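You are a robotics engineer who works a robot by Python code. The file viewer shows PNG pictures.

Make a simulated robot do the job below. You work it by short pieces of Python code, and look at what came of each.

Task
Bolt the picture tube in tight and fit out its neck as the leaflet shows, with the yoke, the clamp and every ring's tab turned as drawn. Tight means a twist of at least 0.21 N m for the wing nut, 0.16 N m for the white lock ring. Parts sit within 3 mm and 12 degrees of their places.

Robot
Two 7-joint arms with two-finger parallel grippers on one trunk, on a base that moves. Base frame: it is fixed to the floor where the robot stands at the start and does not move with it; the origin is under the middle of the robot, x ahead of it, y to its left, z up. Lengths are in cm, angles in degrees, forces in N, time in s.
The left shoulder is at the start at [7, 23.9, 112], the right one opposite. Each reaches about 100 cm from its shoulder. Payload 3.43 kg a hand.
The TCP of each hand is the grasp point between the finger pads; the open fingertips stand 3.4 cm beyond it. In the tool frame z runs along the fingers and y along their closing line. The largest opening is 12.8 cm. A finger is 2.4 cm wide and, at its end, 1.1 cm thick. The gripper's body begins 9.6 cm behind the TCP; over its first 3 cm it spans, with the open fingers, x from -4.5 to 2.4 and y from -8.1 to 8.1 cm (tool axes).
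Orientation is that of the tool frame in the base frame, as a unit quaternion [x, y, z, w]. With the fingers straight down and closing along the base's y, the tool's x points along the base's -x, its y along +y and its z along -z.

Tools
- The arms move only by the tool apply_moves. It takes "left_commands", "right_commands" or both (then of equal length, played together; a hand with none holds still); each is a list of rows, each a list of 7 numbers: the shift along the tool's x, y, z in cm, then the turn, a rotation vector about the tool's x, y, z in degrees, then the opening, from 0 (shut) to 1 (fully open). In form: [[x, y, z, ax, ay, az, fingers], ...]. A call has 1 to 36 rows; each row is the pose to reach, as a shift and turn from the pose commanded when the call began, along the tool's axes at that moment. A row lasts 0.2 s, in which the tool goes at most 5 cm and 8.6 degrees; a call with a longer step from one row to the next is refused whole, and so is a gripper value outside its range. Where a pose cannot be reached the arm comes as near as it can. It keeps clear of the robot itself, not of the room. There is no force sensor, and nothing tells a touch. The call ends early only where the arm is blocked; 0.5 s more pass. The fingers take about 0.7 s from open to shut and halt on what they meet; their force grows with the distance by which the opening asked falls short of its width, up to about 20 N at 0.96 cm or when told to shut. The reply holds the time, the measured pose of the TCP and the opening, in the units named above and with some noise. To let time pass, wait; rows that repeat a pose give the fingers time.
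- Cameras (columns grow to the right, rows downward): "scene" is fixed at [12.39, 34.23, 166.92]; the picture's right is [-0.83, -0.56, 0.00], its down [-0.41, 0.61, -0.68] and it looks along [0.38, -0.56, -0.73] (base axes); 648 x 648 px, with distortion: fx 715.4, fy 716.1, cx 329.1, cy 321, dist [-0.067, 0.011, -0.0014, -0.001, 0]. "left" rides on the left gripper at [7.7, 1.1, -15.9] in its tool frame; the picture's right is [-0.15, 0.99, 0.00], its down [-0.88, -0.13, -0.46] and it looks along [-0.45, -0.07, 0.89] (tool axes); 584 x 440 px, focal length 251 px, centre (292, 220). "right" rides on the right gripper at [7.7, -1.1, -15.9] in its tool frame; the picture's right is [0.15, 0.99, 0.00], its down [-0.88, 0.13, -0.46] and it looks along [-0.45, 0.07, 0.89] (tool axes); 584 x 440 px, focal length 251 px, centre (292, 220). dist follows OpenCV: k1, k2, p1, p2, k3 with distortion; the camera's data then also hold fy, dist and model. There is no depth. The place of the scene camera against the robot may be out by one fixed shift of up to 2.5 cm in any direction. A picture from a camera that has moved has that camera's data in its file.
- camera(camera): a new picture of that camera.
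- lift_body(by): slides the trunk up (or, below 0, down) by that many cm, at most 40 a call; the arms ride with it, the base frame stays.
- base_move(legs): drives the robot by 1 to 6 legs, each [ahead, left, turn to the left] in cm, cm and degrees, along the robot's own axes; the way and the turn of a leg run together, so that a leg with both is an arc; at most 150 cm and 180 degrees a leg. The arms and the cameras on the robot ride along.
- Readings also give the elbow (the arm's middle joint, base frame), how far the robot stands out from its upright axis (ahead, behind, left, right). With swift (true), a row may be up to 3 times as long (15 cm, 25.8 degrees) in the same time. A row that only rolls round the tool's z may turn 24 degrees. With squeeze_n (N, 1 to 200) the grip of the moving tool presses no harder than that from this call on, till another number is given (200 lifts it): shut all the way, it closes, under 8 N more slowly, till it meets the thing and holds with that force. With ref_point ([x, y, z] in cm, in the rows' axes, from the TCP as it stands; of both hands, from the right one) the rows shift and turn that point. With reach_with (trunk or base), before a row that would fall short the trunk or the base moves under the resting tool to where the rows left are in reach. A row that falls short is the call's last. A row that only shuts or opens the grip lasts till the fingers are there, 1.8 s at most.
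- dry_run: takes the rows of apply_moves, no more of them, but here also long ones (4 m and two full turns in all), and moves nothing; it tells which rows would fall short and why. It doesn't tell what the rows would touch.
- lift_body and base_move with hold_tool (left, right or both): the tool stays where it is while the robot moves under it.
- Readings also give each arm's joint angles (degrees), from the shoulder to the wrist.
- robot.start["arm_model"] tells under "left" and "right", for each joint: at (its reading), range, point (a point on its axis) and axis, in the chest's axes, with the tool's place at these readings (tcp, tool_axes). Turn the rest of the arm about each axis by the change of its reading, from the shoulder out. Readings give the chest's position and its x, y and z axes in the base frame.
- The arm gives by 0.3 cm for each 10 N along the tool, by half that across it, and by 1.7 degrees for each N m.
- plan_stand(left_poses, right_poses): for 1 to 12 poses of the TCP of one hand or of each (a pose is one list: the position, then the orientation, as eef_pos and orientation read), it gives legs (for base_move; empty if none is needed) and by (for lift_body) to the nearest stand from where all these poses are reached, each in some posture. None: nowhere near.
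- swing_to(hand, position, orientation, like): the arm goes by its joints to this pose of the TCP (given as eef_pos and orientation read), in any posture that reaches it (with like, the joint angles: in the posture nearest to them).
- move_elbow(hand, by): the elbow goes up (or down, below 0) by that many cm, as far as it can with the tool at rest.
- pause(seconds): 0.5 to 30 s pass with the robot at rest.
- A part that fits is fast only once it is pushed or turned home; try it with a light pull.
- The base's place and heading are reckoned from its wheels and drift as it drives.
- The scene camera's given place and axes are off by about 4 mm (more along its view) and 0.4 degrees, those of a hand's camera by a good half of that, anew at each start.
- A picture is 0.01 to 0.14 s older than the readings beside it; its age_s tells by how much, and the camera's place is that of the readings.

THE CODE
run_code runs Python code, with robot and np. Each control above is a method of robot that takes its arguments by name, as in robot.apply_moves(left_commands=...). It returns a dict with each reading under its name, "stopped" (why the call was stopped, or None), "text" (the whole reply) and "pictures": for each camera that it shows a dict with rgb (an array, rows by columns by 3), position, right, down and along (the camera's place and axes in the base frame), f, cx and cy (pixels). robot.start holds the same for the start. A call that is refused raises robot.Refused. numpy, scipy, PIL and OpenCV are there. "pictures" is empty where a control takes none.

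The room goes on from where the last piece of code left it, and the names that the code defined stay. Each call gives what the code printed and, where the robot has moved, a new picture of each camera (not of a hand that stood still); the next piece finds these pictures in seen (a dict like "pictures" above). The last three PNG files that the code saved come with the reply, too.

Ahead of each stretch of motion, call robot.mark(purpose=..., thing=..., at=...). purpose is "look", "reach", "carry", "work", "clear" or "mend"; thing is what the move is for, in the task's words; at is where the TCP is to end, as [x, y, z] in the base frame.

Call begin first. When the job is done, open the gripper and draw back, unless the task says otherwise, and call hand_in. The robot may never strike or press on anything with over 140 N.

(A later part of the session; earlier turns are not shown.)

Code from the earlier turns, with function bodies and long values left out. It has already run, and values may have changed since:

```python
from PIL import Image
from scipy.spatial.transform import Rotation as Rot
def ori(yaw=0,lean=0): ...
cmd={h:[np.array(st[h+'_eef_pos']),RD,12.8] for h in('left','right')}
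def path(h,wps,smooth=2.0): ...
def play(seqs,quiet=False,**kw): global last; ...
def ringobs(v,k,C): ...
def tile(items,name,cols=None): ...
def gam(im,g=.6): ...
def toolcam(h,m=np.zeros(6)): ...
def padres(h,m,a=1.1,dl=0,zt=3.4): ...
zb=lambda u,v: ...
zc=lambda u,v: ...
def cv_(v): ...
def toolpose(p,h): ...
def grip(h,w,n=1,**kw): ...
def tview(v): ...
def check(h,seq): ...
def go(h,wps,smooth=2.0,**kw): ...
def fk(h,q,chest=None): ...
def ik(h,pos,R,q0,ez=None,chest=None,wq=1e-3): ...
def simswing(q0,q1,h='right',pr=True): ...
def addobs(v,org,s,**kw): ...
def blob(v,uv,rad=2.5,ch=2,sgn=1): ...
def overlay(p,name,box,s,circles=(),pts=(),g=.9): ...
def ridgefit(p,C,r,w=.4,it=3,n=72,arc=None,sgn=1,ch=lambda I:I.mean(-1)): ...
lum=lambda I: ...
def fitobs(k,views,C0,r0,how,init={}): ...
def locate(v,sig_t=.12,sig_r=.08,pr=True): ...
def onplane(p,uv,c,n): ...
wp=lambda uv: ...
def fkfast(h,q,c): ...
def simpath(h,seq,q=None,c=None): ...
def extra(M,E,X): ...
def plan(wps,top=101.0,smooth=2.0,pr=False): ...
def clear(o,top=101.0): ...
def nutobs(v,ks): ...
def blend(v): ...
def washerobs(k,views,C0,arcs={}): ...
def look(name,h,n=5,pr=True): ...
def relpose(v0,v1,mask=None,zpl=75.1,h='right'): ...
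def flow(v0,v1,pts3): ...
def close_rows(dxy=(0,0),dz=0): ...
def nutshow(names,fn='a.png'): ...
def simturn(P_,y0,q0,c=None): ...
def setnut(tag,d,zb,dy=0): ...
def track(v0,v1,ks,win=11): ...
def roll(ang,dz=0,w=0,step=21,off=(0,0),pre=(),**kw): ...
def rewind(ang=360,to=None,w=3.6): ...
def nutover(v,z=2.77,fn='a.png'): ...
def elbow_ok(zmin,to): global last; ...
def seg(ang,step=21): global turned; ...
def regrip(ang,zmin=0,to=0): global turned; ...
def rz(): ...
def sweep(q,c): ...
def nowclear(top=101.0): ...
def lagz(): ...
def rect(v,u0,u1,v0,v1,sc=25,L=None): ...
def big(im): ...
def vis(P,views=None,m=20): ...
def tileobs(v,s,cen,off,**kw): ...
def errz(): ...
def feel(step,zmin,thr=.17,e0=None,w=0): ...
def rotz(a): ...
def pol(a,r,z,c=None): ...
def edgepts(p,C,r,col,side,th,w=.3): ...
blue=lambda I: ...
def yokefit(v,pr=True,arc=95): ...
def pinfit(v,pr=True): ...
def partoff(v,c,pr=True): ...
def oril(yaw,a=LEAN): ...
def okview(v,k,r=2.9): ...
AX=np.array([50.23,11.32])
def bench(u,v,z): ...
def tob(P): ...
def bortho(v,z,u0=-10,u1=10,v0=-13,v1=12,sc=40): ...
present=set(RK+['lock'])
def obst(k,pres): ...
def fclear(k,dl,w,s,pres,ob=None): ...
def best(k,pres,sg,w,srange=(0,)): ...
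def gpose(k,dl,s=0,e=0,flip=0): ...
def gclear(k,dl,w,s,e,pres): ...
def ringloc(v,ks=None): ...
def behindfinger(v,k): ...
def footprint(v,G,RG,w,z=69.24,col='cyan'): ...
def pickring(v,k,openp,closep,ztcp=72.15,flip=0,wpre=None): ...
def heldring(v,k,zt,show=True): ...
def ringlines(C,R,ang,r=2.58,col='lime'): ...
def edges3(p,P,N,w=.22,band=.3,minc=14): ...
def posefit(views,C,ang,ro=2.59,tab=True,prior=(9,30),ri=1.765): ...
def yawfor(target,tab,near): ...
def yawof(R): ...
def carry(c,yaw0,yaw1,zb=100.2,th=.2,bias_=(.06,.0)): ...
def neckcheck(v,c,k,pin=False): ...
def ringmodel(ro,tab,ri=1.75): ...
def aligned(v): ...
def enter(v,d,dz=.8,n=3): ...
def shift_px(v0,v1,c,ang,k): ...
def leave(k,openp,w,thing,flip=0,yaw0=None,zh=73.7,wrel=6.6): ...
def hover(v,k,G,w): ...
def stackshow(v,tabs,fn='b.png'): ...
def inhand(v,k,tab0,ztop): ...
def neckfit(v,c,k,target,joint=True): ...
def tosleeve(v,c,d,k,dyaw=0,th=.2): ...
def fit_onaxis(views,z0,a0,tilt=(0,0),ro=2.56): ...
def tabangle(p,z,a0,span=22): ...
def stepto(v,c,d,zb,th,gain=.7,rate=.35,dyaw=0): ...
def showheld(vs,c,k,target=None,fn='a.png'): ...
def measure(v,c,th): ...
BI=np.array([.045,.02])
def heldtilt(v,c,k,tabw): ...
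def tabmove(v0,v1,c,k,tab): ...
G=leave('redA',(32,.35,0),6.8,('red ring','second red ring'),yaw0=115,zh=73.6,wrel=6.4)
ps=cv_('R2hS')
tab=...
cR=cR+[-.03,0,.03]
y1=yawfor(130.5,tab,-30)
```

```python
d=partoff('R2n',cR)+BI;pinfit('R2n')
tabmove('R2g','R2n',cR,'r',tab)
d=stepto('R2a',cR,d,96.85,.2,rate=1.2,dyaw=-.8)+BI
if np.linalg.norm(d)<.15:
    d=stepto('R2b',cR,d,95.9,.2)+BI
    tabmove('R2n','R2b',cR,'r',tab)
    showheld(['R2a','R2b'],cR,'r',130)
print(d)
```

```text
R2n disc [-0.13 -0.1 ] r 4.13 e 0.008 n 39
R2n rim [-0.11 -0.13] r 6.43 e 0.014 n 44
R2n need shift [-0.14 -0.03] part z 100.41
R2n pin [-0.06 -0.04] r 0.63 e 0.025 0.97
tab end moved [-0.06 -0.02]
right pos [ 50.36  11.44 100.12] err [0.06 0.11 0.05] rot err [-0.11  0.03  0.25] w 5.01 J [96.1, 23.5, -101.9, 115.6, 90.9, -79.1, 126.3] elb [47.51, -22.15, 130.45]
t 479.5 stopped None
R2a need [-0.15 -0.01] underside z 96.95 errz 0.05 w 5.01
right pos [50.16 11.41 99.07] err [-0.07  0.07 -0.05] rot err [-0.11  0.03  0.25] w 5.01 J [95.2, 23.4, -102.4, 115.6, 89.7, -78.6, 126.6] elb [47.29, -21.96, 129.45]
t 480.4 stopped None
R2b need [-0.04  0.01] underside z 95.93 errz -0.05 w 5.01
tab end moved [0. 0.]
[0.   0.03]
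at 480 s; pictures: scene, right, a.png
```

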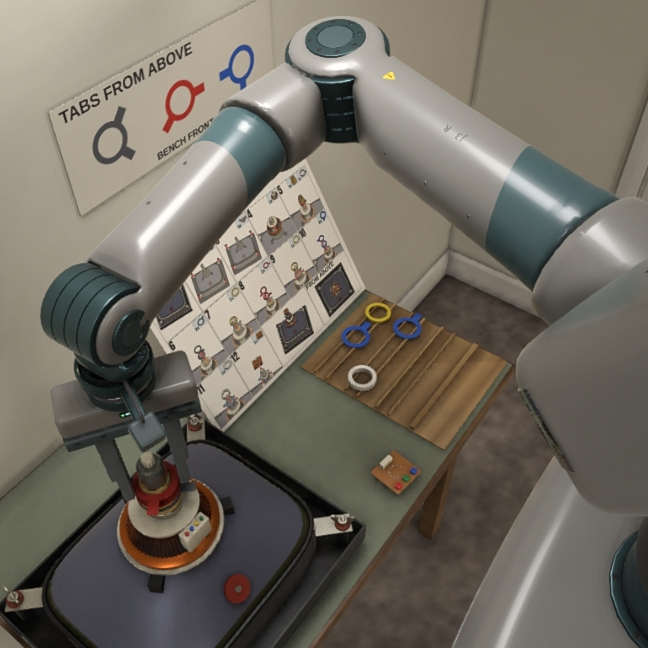

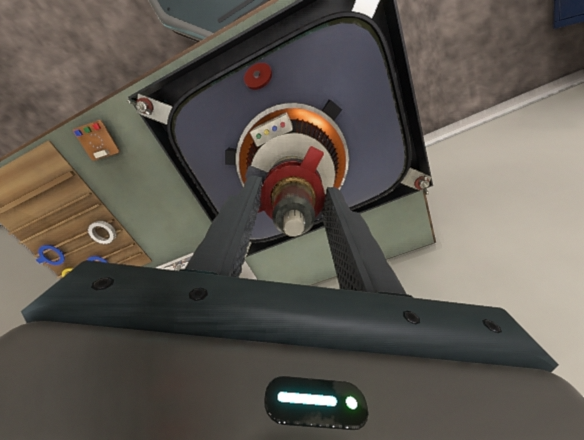

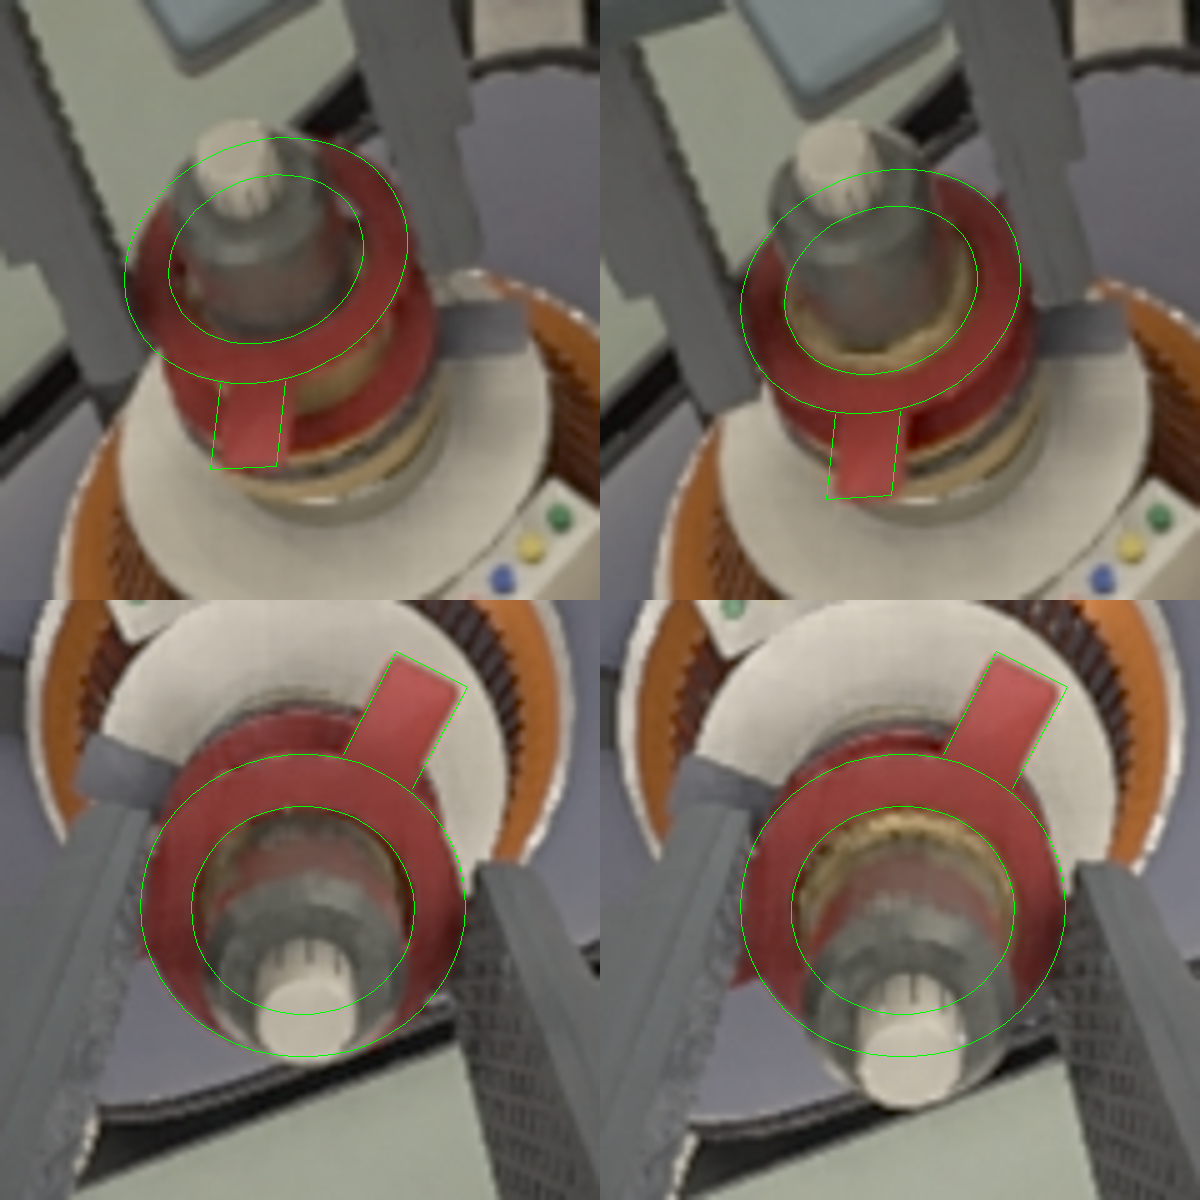

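```python
def passed(v,th): 
    t,R=toolpose(cv_(v),'right');return (t+R.apply(cR))[2]-th<95.53 and errz()<.1
d=stepto('R2c',cR,d,95.38,.2,gain=.5,rate=.2)+BI
m=tabmove('R2b','R2c',cR,'r',tab)
if passed('R2c',.2) and np.linalg.norm(m)<.035:
    d=stepto('R2d',cR,d,94.95,.2,gain=.4,rate=.25)+BI;tabmove('R2b','R2d',cR,'r',tab);showheld(['R2c','R2d'],cR,'r',130)
else: showheld(['R2b','R2c'],cR,'r',130)
print(d)
```

```text
right pos [50.1  11.43 98.79] err [-0.13  0.07  0.19] rot err [0.14 0.07 0.11] w 5.01 J [94.9, 23.5, -102.5, 115.7, 89.2, -78.4, 126.7] elb [47.5, -22.06, 129.21]
t 481.3 stopped None
R2c need [0.02 0.  ] underside z 95.67 errz 0.19 w 5.01
tab end moved [ 0. -0.]
[0.07 0.02]
at 481 s; pictures: scene, a.png
```

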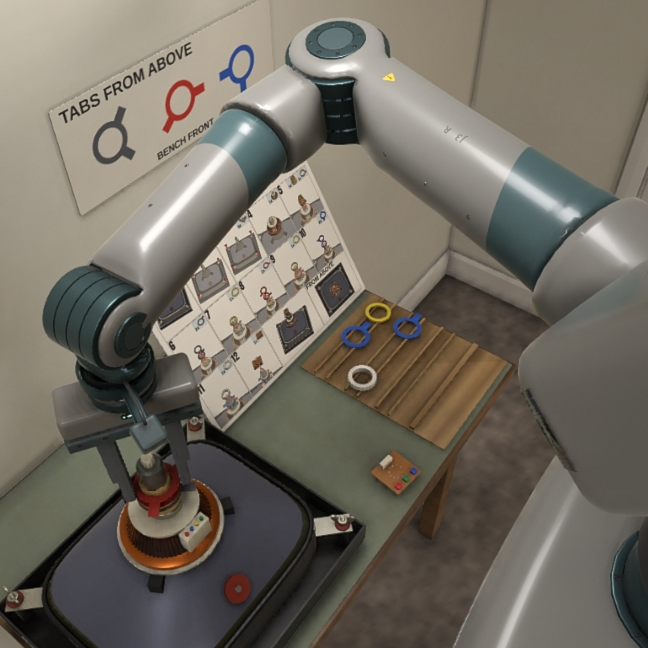

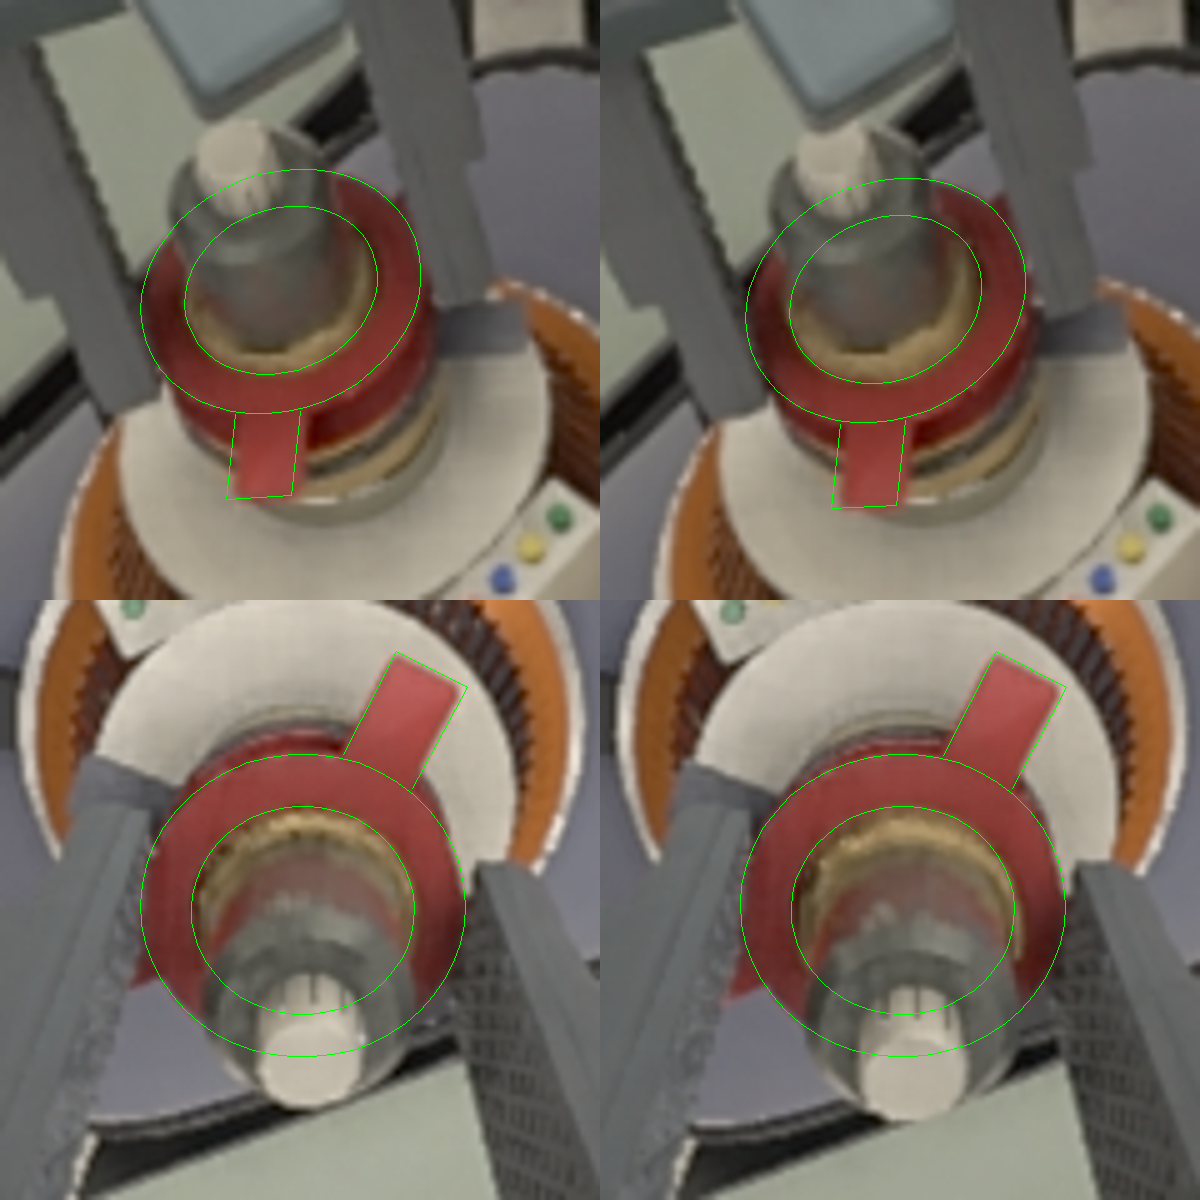

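```python
def slideover(v,d,th):
    p0,R0,_=cmd['right'];u=np.r_[d,0]
    play({'right':[(p0+u*.5+[0,0,.08],R0,0),(p0+u*1.1+[0,0,.04],R0,0),(p0+u*.85-[0,0,.05],R0,0)]})
    return measure(v,cR,th)+BI
d=slideover('R2d',np.array([.07,.035]),.2)
m=tabmove('R2b','R2d',cR,'r',tab)
if passed('R2d',.2) and np.linalg.norm(m)<.035:
    d=stepto('R2e',cR,d,94.95,.2,gain=.4,rate=.25)+BI;tabmove('R2b','R2e',cR,'r',tab);showheld(['R2d','R2e'],cR,'r',130)
else: showheld(['R2c','R2d'],cR,'r',130)
print(d)
```

```text
right pos [50.17 11.54 98.46] err [-0.12  0.15 -0.09] rot err [-0.11  0.03  0.11] w 5.01 J [94.6, 23.2, -102.7, 115.3, 89.0, -78.4, 126.6] elb [47.7, -21.74, 129.37]
t 482.6 stopped None
R2d need [-0.09 -0.08] underside z 95.30 errz -0.09 w 5.01
tab end moved [ 0.07 -0.08]
[-0.05 -0.06]
at 483 s; pictures: scene, right, a.png
```

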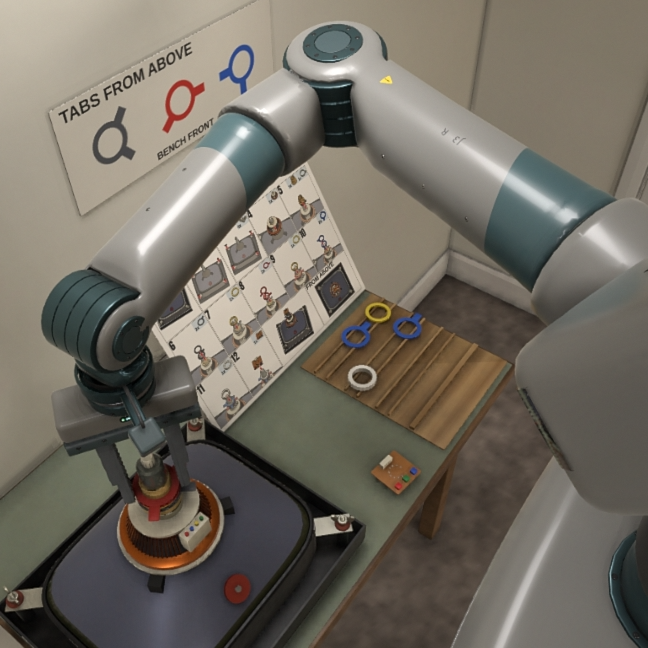

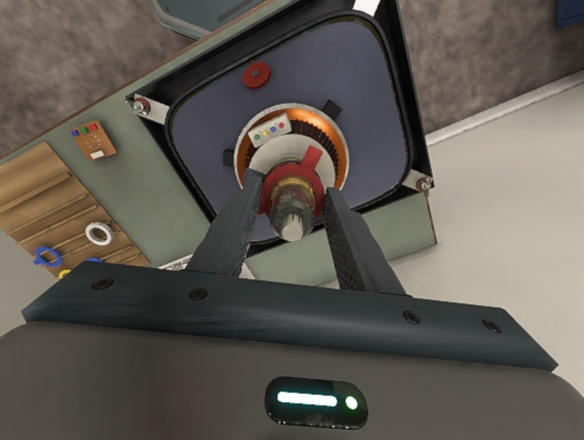

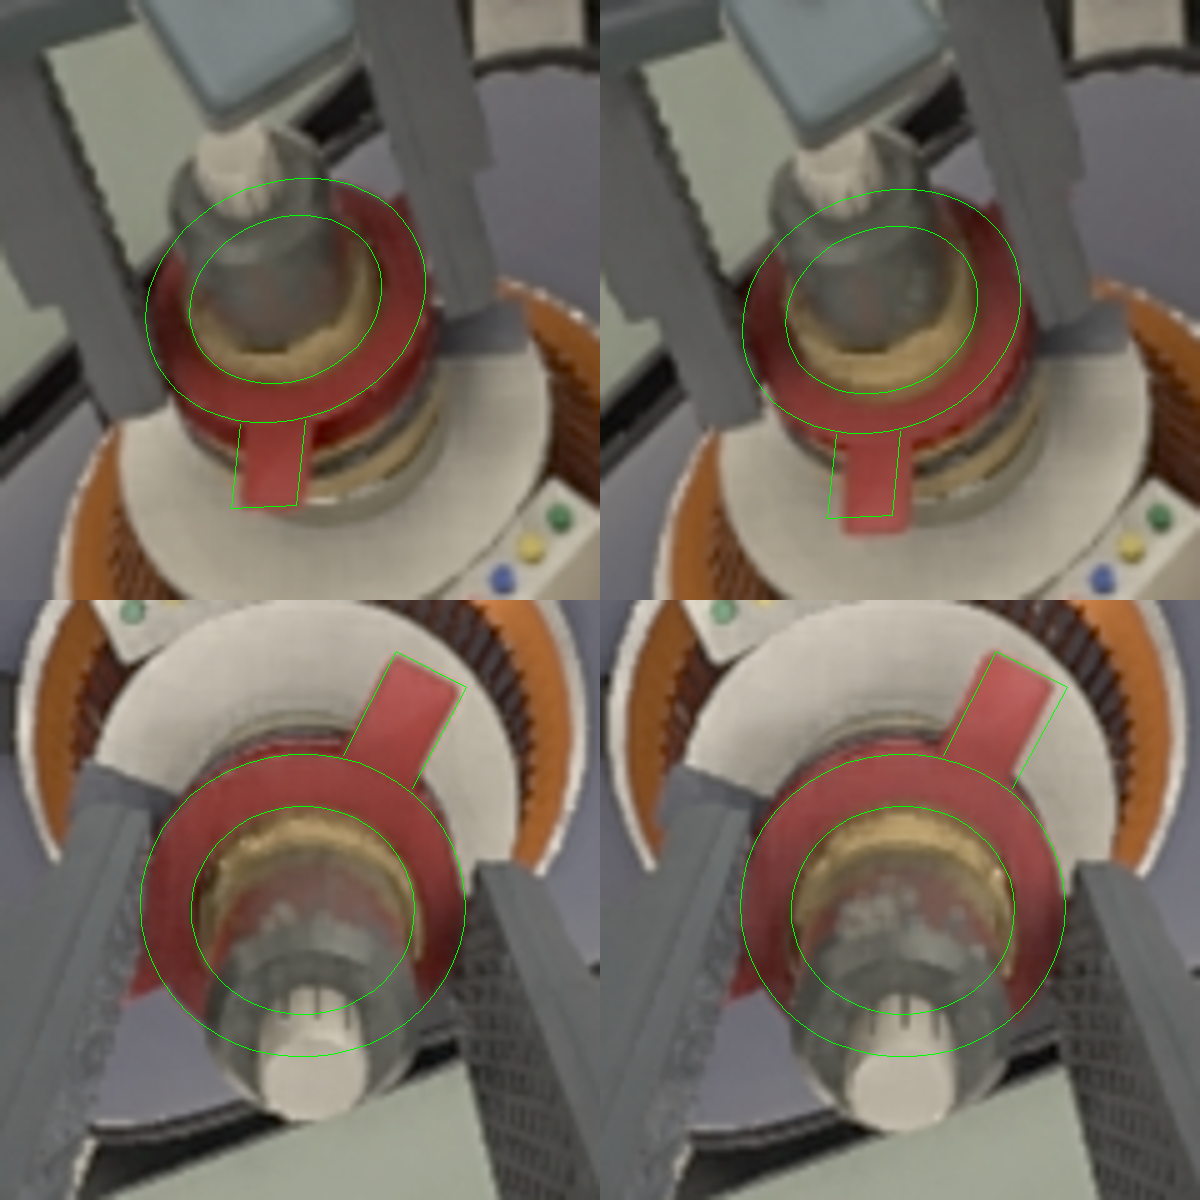

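```python
d=stepto('R2e',cR,np.array([-.02,-.07]),95.0,.2,gain=.6,rate=.16)+BI
tabmove('R2b','R2e',cR,'r',tab);showheld(['R2d','R2e'],cR,'r',130)
```

```text
right pos [50.22 11.39 98.16] err [-0.06  0.04 -0.06] rot err [-0.11  0.03  0.11] w 5.01 J [94.3, 23.3, -102.9, 115.4, 88.6, -78.2, 126.6] elb [47.44, -21.91, 128.74]
t 483.6 stopped None
R2e need [-0.08 -0.02] underside z 95.01 errz -0.06 w 5.01
tab end moved [ 0.07 -0.08]
at 484 s; pictures: scene, a.png
```

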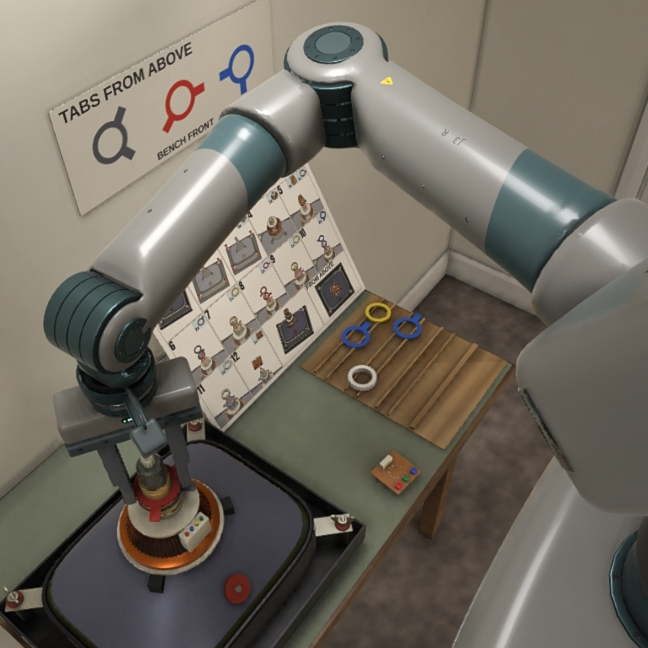

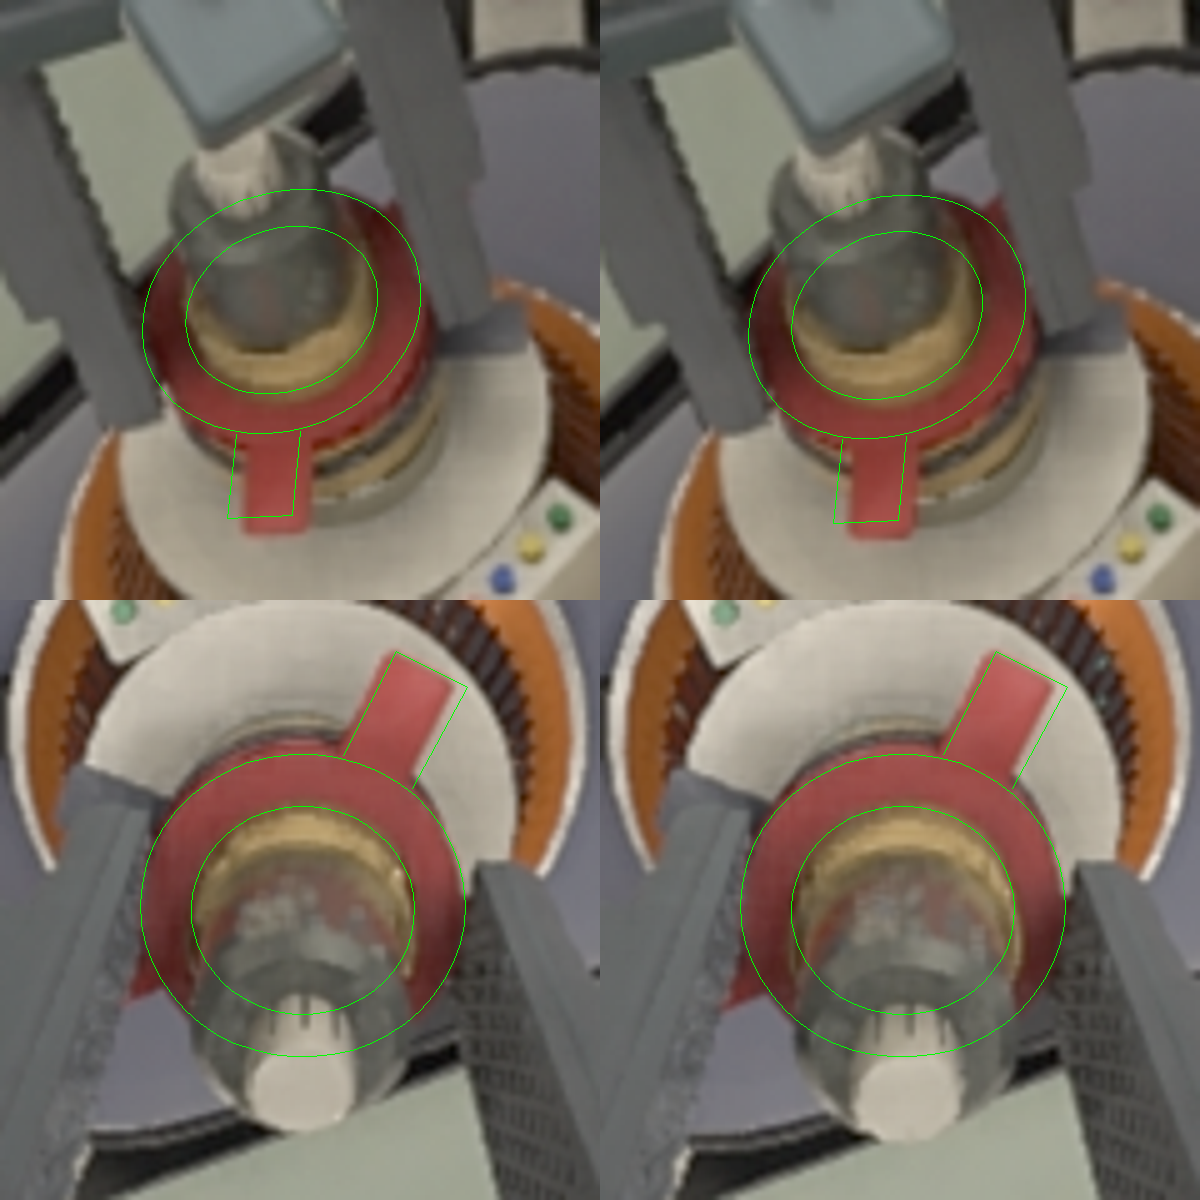

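```python
robot.mark(purpose='clear',thing='second red ring',at=[50.25,11.35,106.6])
grip('right',6.4)
look('R2f','right',4);look('R2fS','scene',5)
ph=aligned('R2f');ps=cv_('R2fS')
print(tabangle(ph,94.8,131),tabangle(ps,94.8,131),tabangle(ps,94.0,-136))
L=ringlines(np.r_[AX,94.8],Rot.identity(),127.6,2.56)
a=overlay(ps,None,(110,440,210,540),7,[],L,g=.7);b_=overlay(ph,None,(222,115,362,255),5,[],L,g=.7)
T=Image.new('RGB',(1400,700));T.paste(a,(0,0));T.paste(b_,(700,0));T.save('a.png')
for a in [(34,6.4,-.4,0),(36,6.4,-.3,0),(38,6.6,-.2,0),(-34,6.4,.4,0),(-37,6.6,.3,0),(-24,5.3,.3,0),(-24,4.5,.3,0),(-20,5.3,.3,.1),(-20,4.5,.3,.1),(-20,4.5,.2,0),(-20,5.3,.2,0),(-16,4.5,.2,0.1),(-16,5.3,.2,0.1)]: print(a,gclear('yelB',*a,present))
```

```text
right pos [50.24 11.33 98.13] err [-0.04 -0.02 -0.09] rot err [-0.22  0.07  0.11] w 6.41 J [94.3, 23.3, -102.9, 115.4, 88.7, -78.3, 126.7] elb [47.44, -21.91, 128.74]
t 484.2 stopped None
R2f tool [50.17 11.3  98.15] -cmd [-0.11 -0.04 -0.07] rot-cmd [-0.13  0.13  0.08] w 6.41
[129.5 129.2 129.5] [130.  130.2 130.8] [-134.8 -144.2 -137. ]
(34, 6.4, -0.4, 0) [0.3  0.33]
(36, 6.4, -0.3, 0) [0.34 0.27]
(38, 6.6, -0.2, 0) [0.36 0.3 ]
(-34, 6.4, 0.4, 0) [0.33 0.32]
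(-37, 6.6, 0.3, 0) [0.42 0.3 ]
(-24, 5.3, 0.3, 0) [0.05 0.38]
(-24, 4.5, 0.3, 0) [0.35 0.03]
(-20, 5.3, 0.3, 0.1) [0.04 0.45]
(-20, 4.5, 0.3, 0.1) [0.37 0.08]
(-20, 4.5, 0.2, 0) [0.24 0.2 ]
(-20, 5.3, 0.2, 0) [-0.06  0.58]
(-16, 4.5, 0.2, 0.1) [0.31 0.25]
(-16, 5.3, 0.2, 0.1) [-0.03  0.64]
at 484 s; pictures: scene, right, a.png
```

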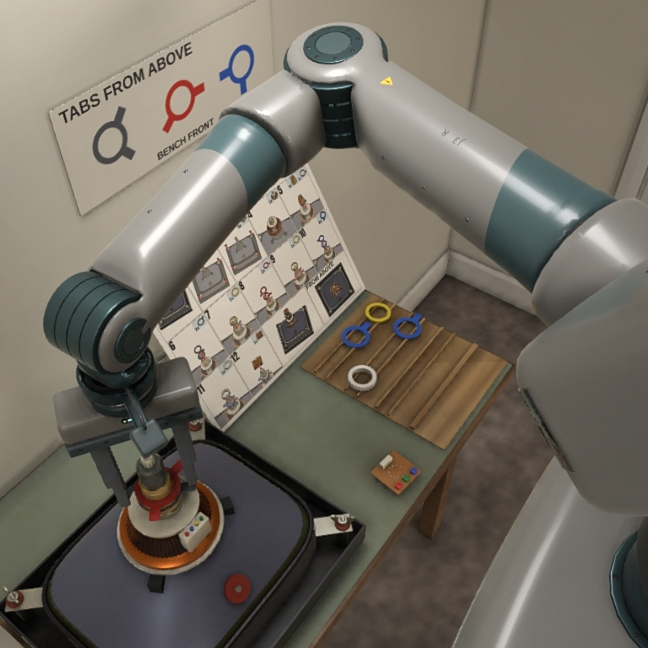

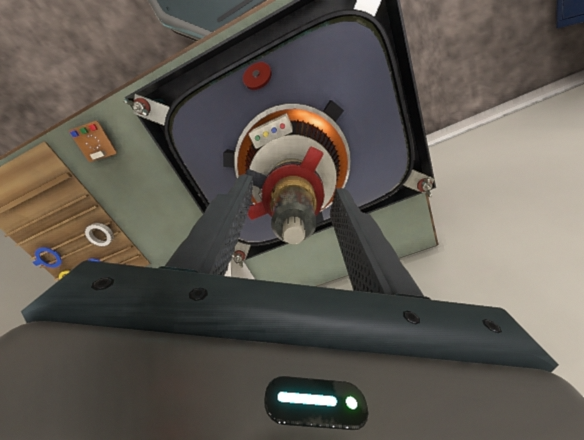

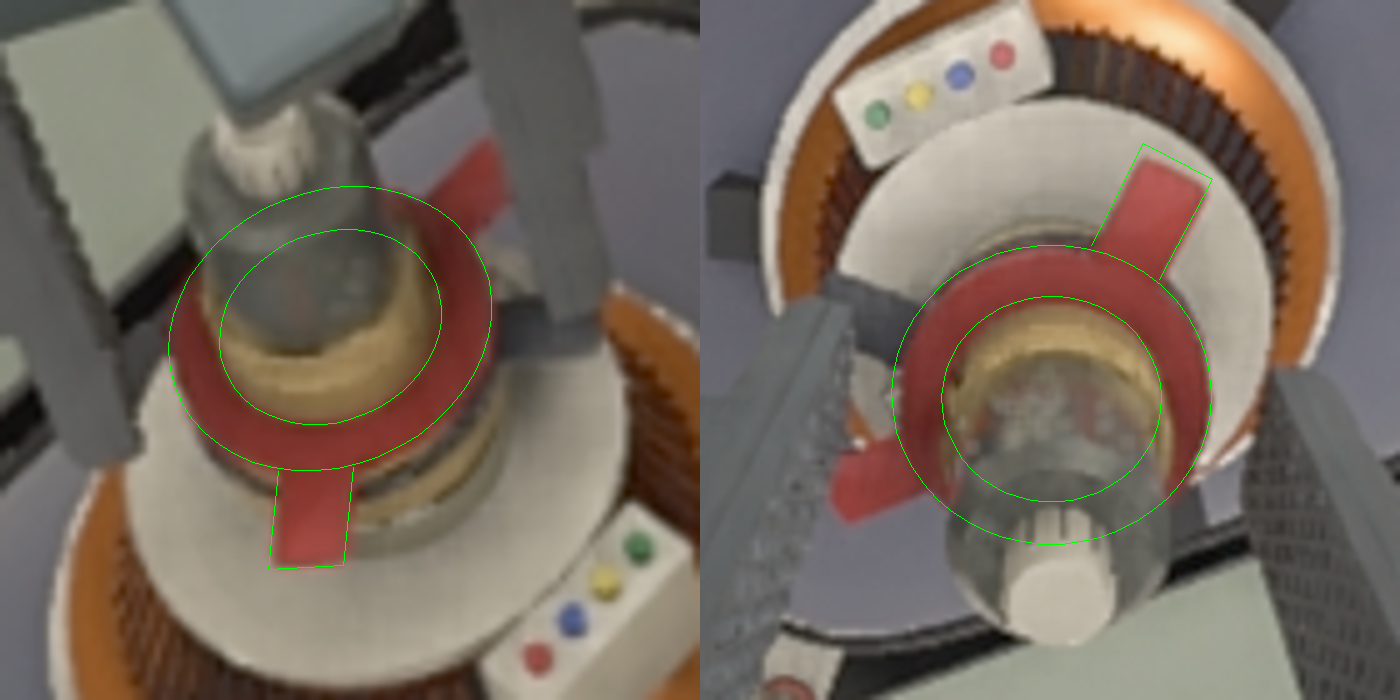

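```python
def leave(k,openp,w,thing,flip=0,yaw0=None,zh=73.7,zt=72.15):
    """jaws already open on the neck: rise off it and hover over the next part"""
    P0,R0,wrel=cmd['right'];yaw0=yawof(R0) if yaw0 is None else yaw0
    G,RG=gpose(k,*openp,flip=flip);yaw1=87.6+openp[0]-180*flip;y=lambda f:ori(yaw0+(yaw1-yaw0)*f)
    wps=[(P0+[0,0,2],R0,wrel,2.5),([P0[0],P0[1],106.8],y(.08),wrel,3.8),([49,0,106],y(.3),w,4.5),([.6*G[0]+.4*48,.65*G[1],88],y(.8),w,4.5),([G[0]-.03,G[1]+.03,77],RG,w,4.5),([G[0]-.03,G[1]+.03,zh],RG,w,2.2)]
    seq=path('right',wps,1.5);d=np.array([[np.linalg.norm(s[0][:2]-AX),s[0][2]] for s in seq]);m=(d[:,0]<7.5)&(d[:,0]>1)
    print('lowest pass',d[m,1].min()-3.4);plan(wps,smooth=1.5);check('right',seq)
    if d[m,1].min()-3.4<101.8: print('NOT RUN');return
    robot.mark(purpose='reach',thing=thing,at=[G[0],G[1],zt])
    play({'right':seq});return G
G=leave('yelB',(-37,.3,0),6.6,'second yellow spacer',yaw0=-34.9,zh=73.7,zt=72.3)
hover('Y2h','yelB',G,6.6)
def tabs(v,lst,fn='b.png'):
    ps=cv_(v);L=[]
    for a,z in lst: print(a,tabangle(ps,z,a));L+=ringlines(np.r_[AX,z],Rot.identity(),a-2.4,2.56)[2:]
    overlay(ps,fn,(105,440,210,545),8,[(np.r_[AX,lst[-1][1]],2.57,'cyan')],L,g=.8)
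tabs('Y2hS',[(-136,94.0),(-90,94.6),(130,94.8)])
```

```text
lowest pass 102.90902590581832
rows 21 min clearance upper/fore/hand [26.9 15.7  0.7] Jmin [  69.   24. -111.   64.   83.  -84.  -50.] Jmax [101.  69. -98. 124.  99. -52. 126.] end [  69.   62. -110.   64.   99.  -52.  -50.] [ 28. -44. 118.]
right pos [ 55.23 -46.51  73.83] err [-0.03  0.    0.13] rot err [0.   0.   0.07] w 6.61 J [70.9, 62.3, -110.7, 65.6, 98.2, -51.9, -48.5] elb [28.01, -44.15, 117.93]
t 489.8 stopped None
Y2h tool [ 55.29 -46.56  73.84] -cmd [ 0.03 -0.04  0.14] rot-cmd [-0.01 -0.04  0.03] w 6.61
Y2h tool [ 55.29 -46.52  73.82] -cmd [ 0.02 -0.01  0.12] E [ 0.02  0.01  0.03 -0.    0.01 -0.02] {'bluA': [-0.1, -0.1], 'yelB': [0.1, 0.2]}
to go [ 0.01 -0.02 -4.37]
-136 [-136.  -136.  -136.2]
-90 [-89.2 -89.2 -89.5]
130 [130.2 130.5 130.5]
at 490 s; pictures: scene, right, a.png, b.png
```

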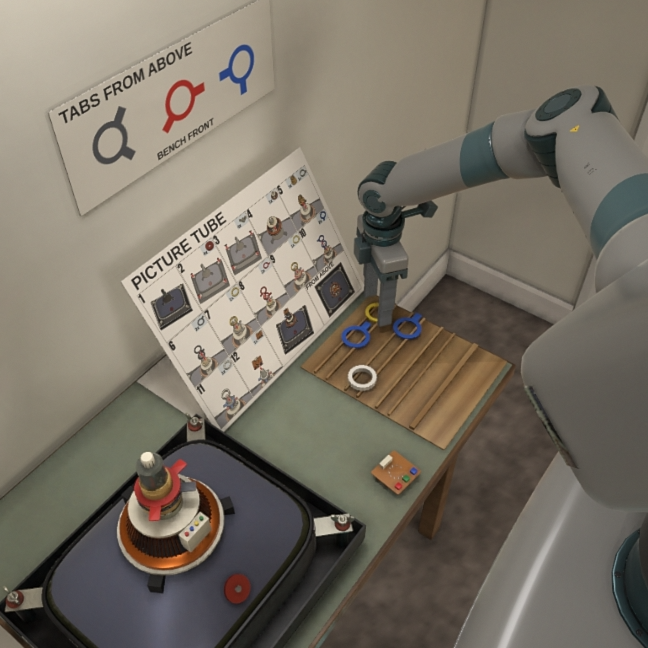

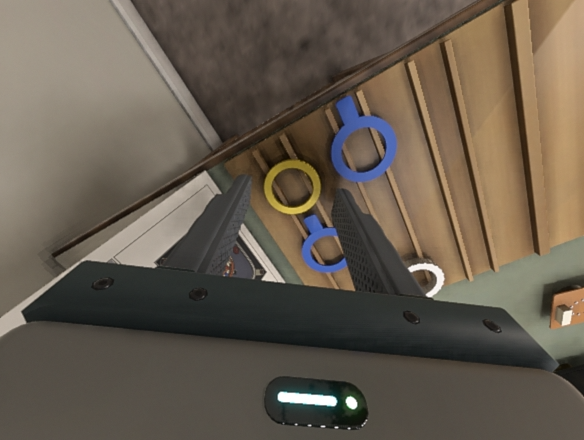

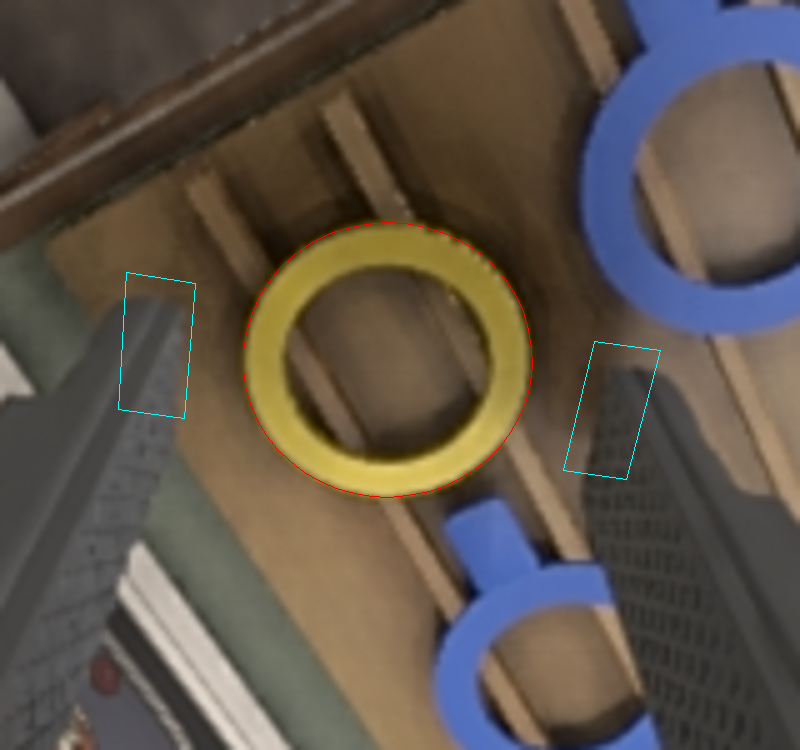

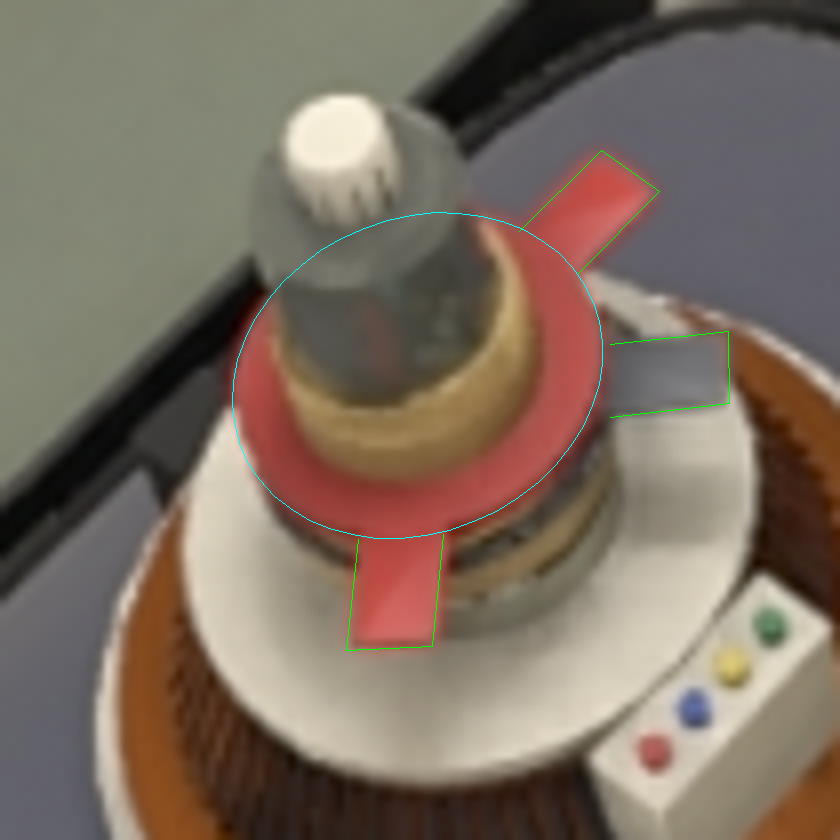

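```python
cR=None
if pickring('Y2h','yelB',(-37,.3,0),(-21,.28,0.05),ztcp=72.3,wpre=5.25):
    cR,_=inhand('Y2g','yelB',0,69.44)
```

```text
right pos [ 55.28 -46.49  72.45] err [-0.    0.04  0.21] rot err [0.   0.   0.07] w 6.61 J [68.9, 61.1, -110.1, 63.3, 99.0, -50.8, -49.7] elb [28.62, -43.63, 116.96]
t 490.9 stopped None
right pos [ 55.23 -46.6   72.21] err [-0.02 -0.08 -0.03] rot err [-0.19 -0.13 -0.01] w 4.58 J [67.8, 61.3, -108.4, 63.6, 97.7, -51.1, -65.1] elb [28.19, -43.83, 116.72]
t 493.0 stopped None
Y2g tool [ 55.33 -46.62  72.25] -cmd [ 0.08 -0.1   0.01] rot-cmd [-0.16 -0.35  0.04] w 4.58
Y2g tool [ 55.28 -46.53  72.3 ] -cmd [ 0.03 -0.    0.06] E [ 0.07  0.09 -0.01 -0.01  0.01  0.  ] {'bluA': [0.0, 0.0]}
centre [0.23 0.05 2.86] tilt [ 0.08 -0.05] tab -0.9 sd [0.01 0.   0.01 0.31 0.29 1.26] n [np.int64(79)]
at 493 s; pictures: scene, right, a.png
```

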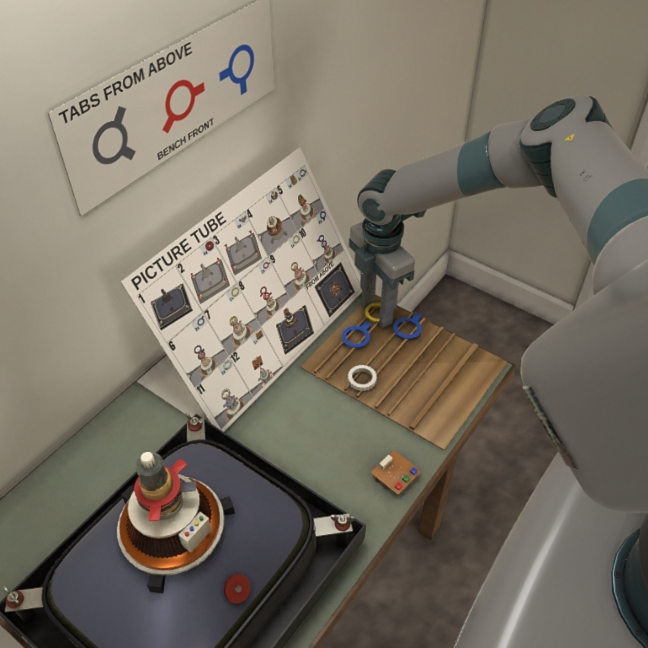

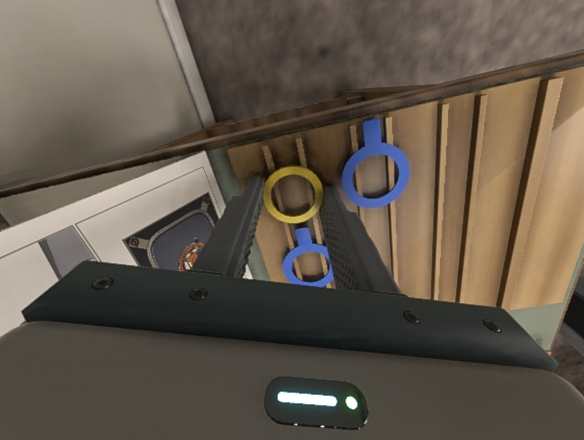

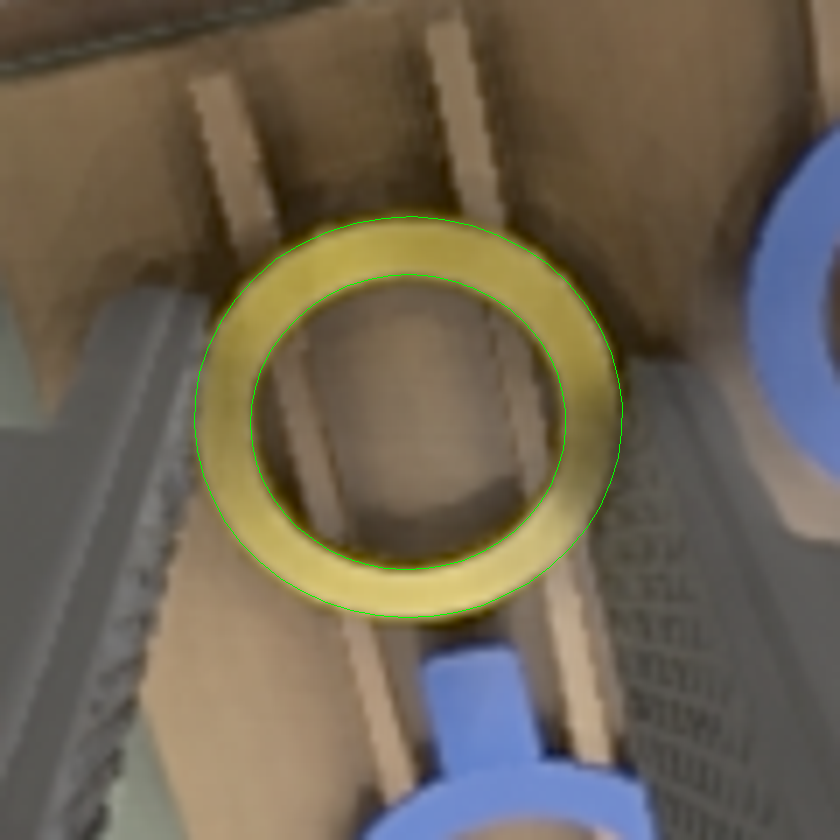

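```python
robot.mark(purpose='carry',thing='second yellow spacer',at=[50.25,11.3,98.2])
cR=cR+[-.02,-.01,.03]
carry(cR,66.6,100,th=.4,bias_=(.12,.05))
c2,d,x=neckfit('Y2n',cR,'y',0)
d=partoff('Y2n',cR)+BI
if np.linalg.norm(d)<.25 and np.abs(c2-cR).max()<.15:
    d=stepto('Y2a',cR,d,96.85,.4,rate=1.2)+BI
    if np.linalg.norm(d)<.15:
        d=stepto('Y2b',cR,d,95.9,.4)+BI
        showheld(['Y2a','Y2b'],cR,'y')
print(d)
```

```text
lowest pass 102.29286423459497
rows 20 min clearance upper/fore/hand [29.2 20.1  1.4] Jmin [  68.   24. -110.   63.   83.  -84.  -66.] Jmax [100.  70. -97. 125.  98. -52.  -9.] end [ 97.  24. -98. 115.  94. -82. -10.] [ 47. -22. 131.]
right pos [ 50.38  11.65 103.42] err [ 0.02  0.07 -0.07] rot err [-0.24 -0.1  -0.02] w 4.58 J [98.1, 23.5, -98.9, 115.6, 94.1, -81.9, -8.7] elb [47.24, -21.99, 132.23]
t 498.3 stopped None
Y2n tool [ 50.32  11.65 103.46] -cmd [-0.03  0.07 -0.03] rot-cmd [-0.18 -0.16 -0.24] w 4.58
centre [ 50.31  11.37 100.69] tilt [-0.56  0.97] tab -6.3 sd [0.   0.   0.01 0.35 0.29 1.06] n [np.int64(126), np.int64(80)]
in tool [0.23 0.04 2.77] was [0.21 0.04 2.89] need [-0.08 -0.05] tab (bench) -3.8764587282162926
Y2n disc [0.02 0.01] r 4.12 e 0.008 n 58
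Y2n rim [0.02 0.07] r 6.44 e 0.008 n 59
Y2n need shift [-0.08 -0.08] part z 100.57
right pos [ 50.17  11.58 100.18] err [-0.16  0.04 -0.02] rot err [-0.24 -0.1  -0.02] w 4.58 J [95.1, 23.4, -100.7, 115.6, 90.3, -80.3, -8.2] elb [47.48, -21.71, 129.84]
t 499.3 stopped None
Y2a need [-0.05  0.07] underside z 96.95 errz -0.02 w 4.58
right pos [50.34 11.73 99.17] err [ 0.01  0.12 -0.08] rot err [-0.4  -0.12 -0.02] w 4.58 J [94.2, 23.2, -101.2, 115.2, 89.2, -79.9, -8.1] elb [47.75, -21.51, 128.99]
t 500.3 stopped None
Y2b need [-0.12 -0.1 ] underside z 95.91 errz -0.08 w 4.58
[-0.08 -0.08]
at 500 s; pictures: scene, right, a.png
```

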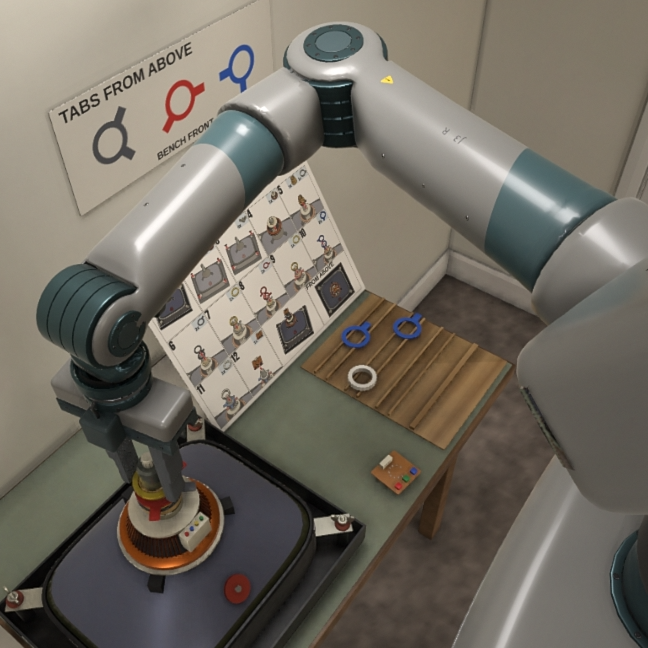

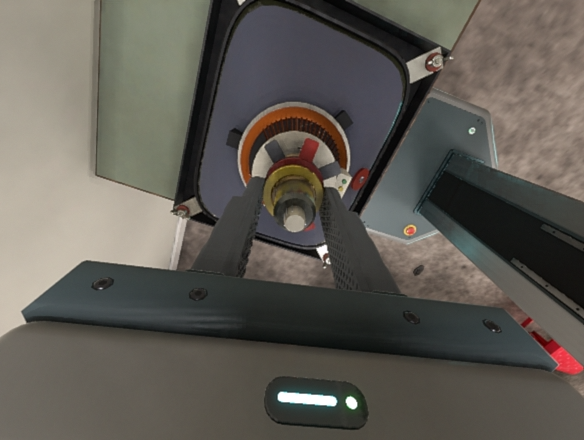

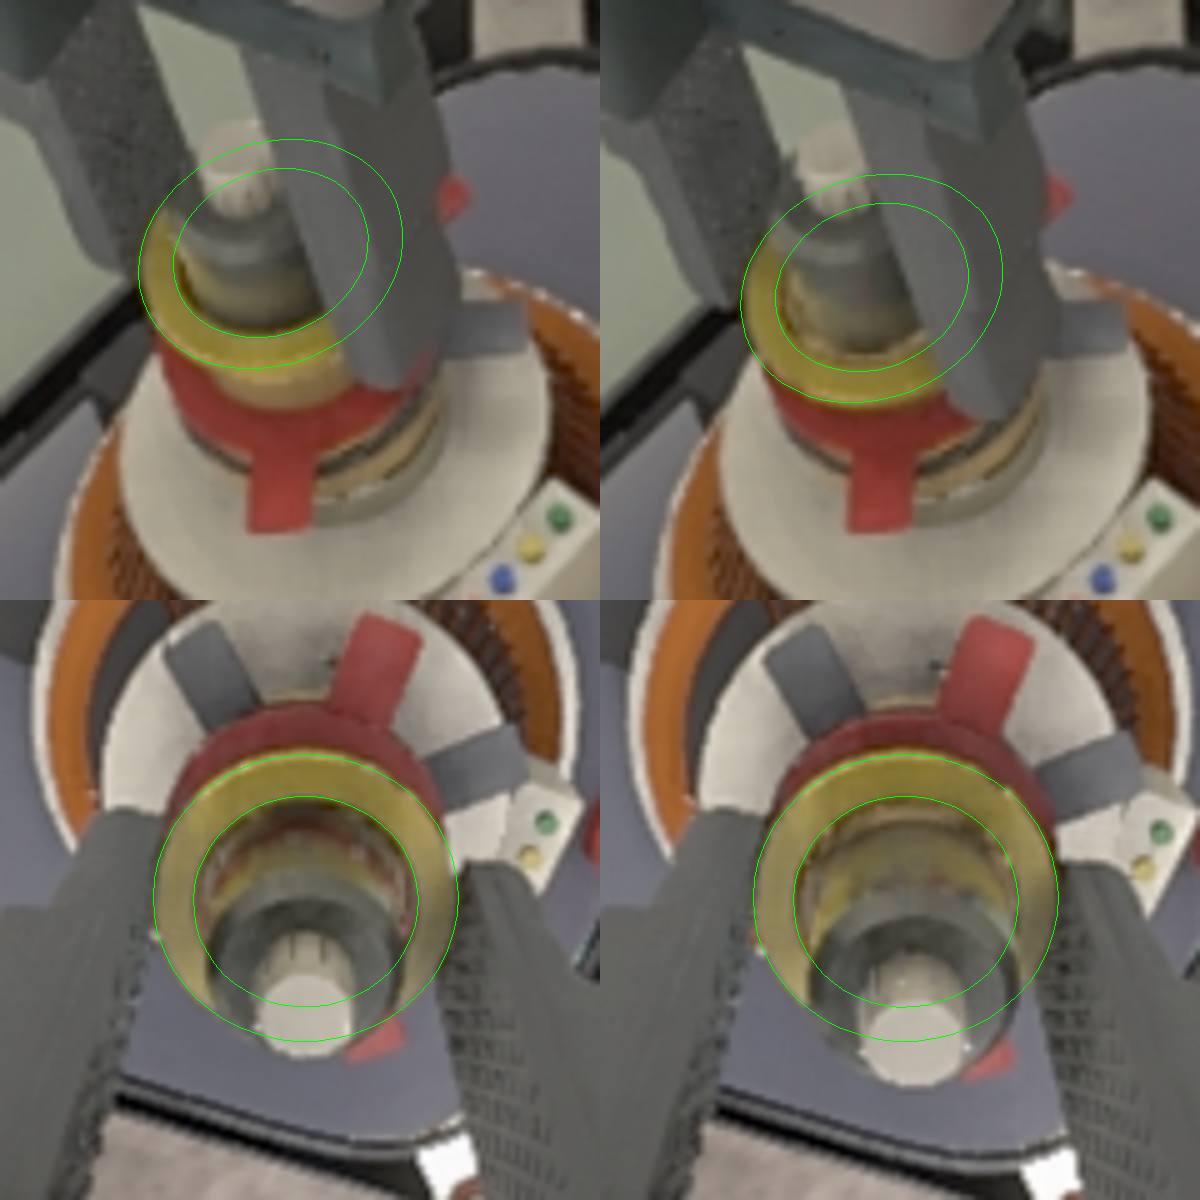

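```python
robot.mark(purpose='carry',thing='second yellow spacer',at=[50.27,11.55,98.25])
d=stepto('Y2c',cR,d+np.array([.06,0]),95.38,.4,gain=.55,rate=.2)+BI
print(passed('Y2c',.4),d)
```

```text
right pos [50.3  11.42 98.96] err [-0.02 -0.14  0.23] rot err [-0.31 -0.19 -0.02] w 4.58 J [93.9, 23.3, -101.4, 115.3, 88.8, -79.8, -8.0] elb [47.39, -21.8, 129.08]
t 501.1 stopped None
Y2c need [-0.11  0.03] underside z 95.65 errz 0.23 w 4.58
False [-0.06  0.05]
at 501 s; pictures: scene, right
```

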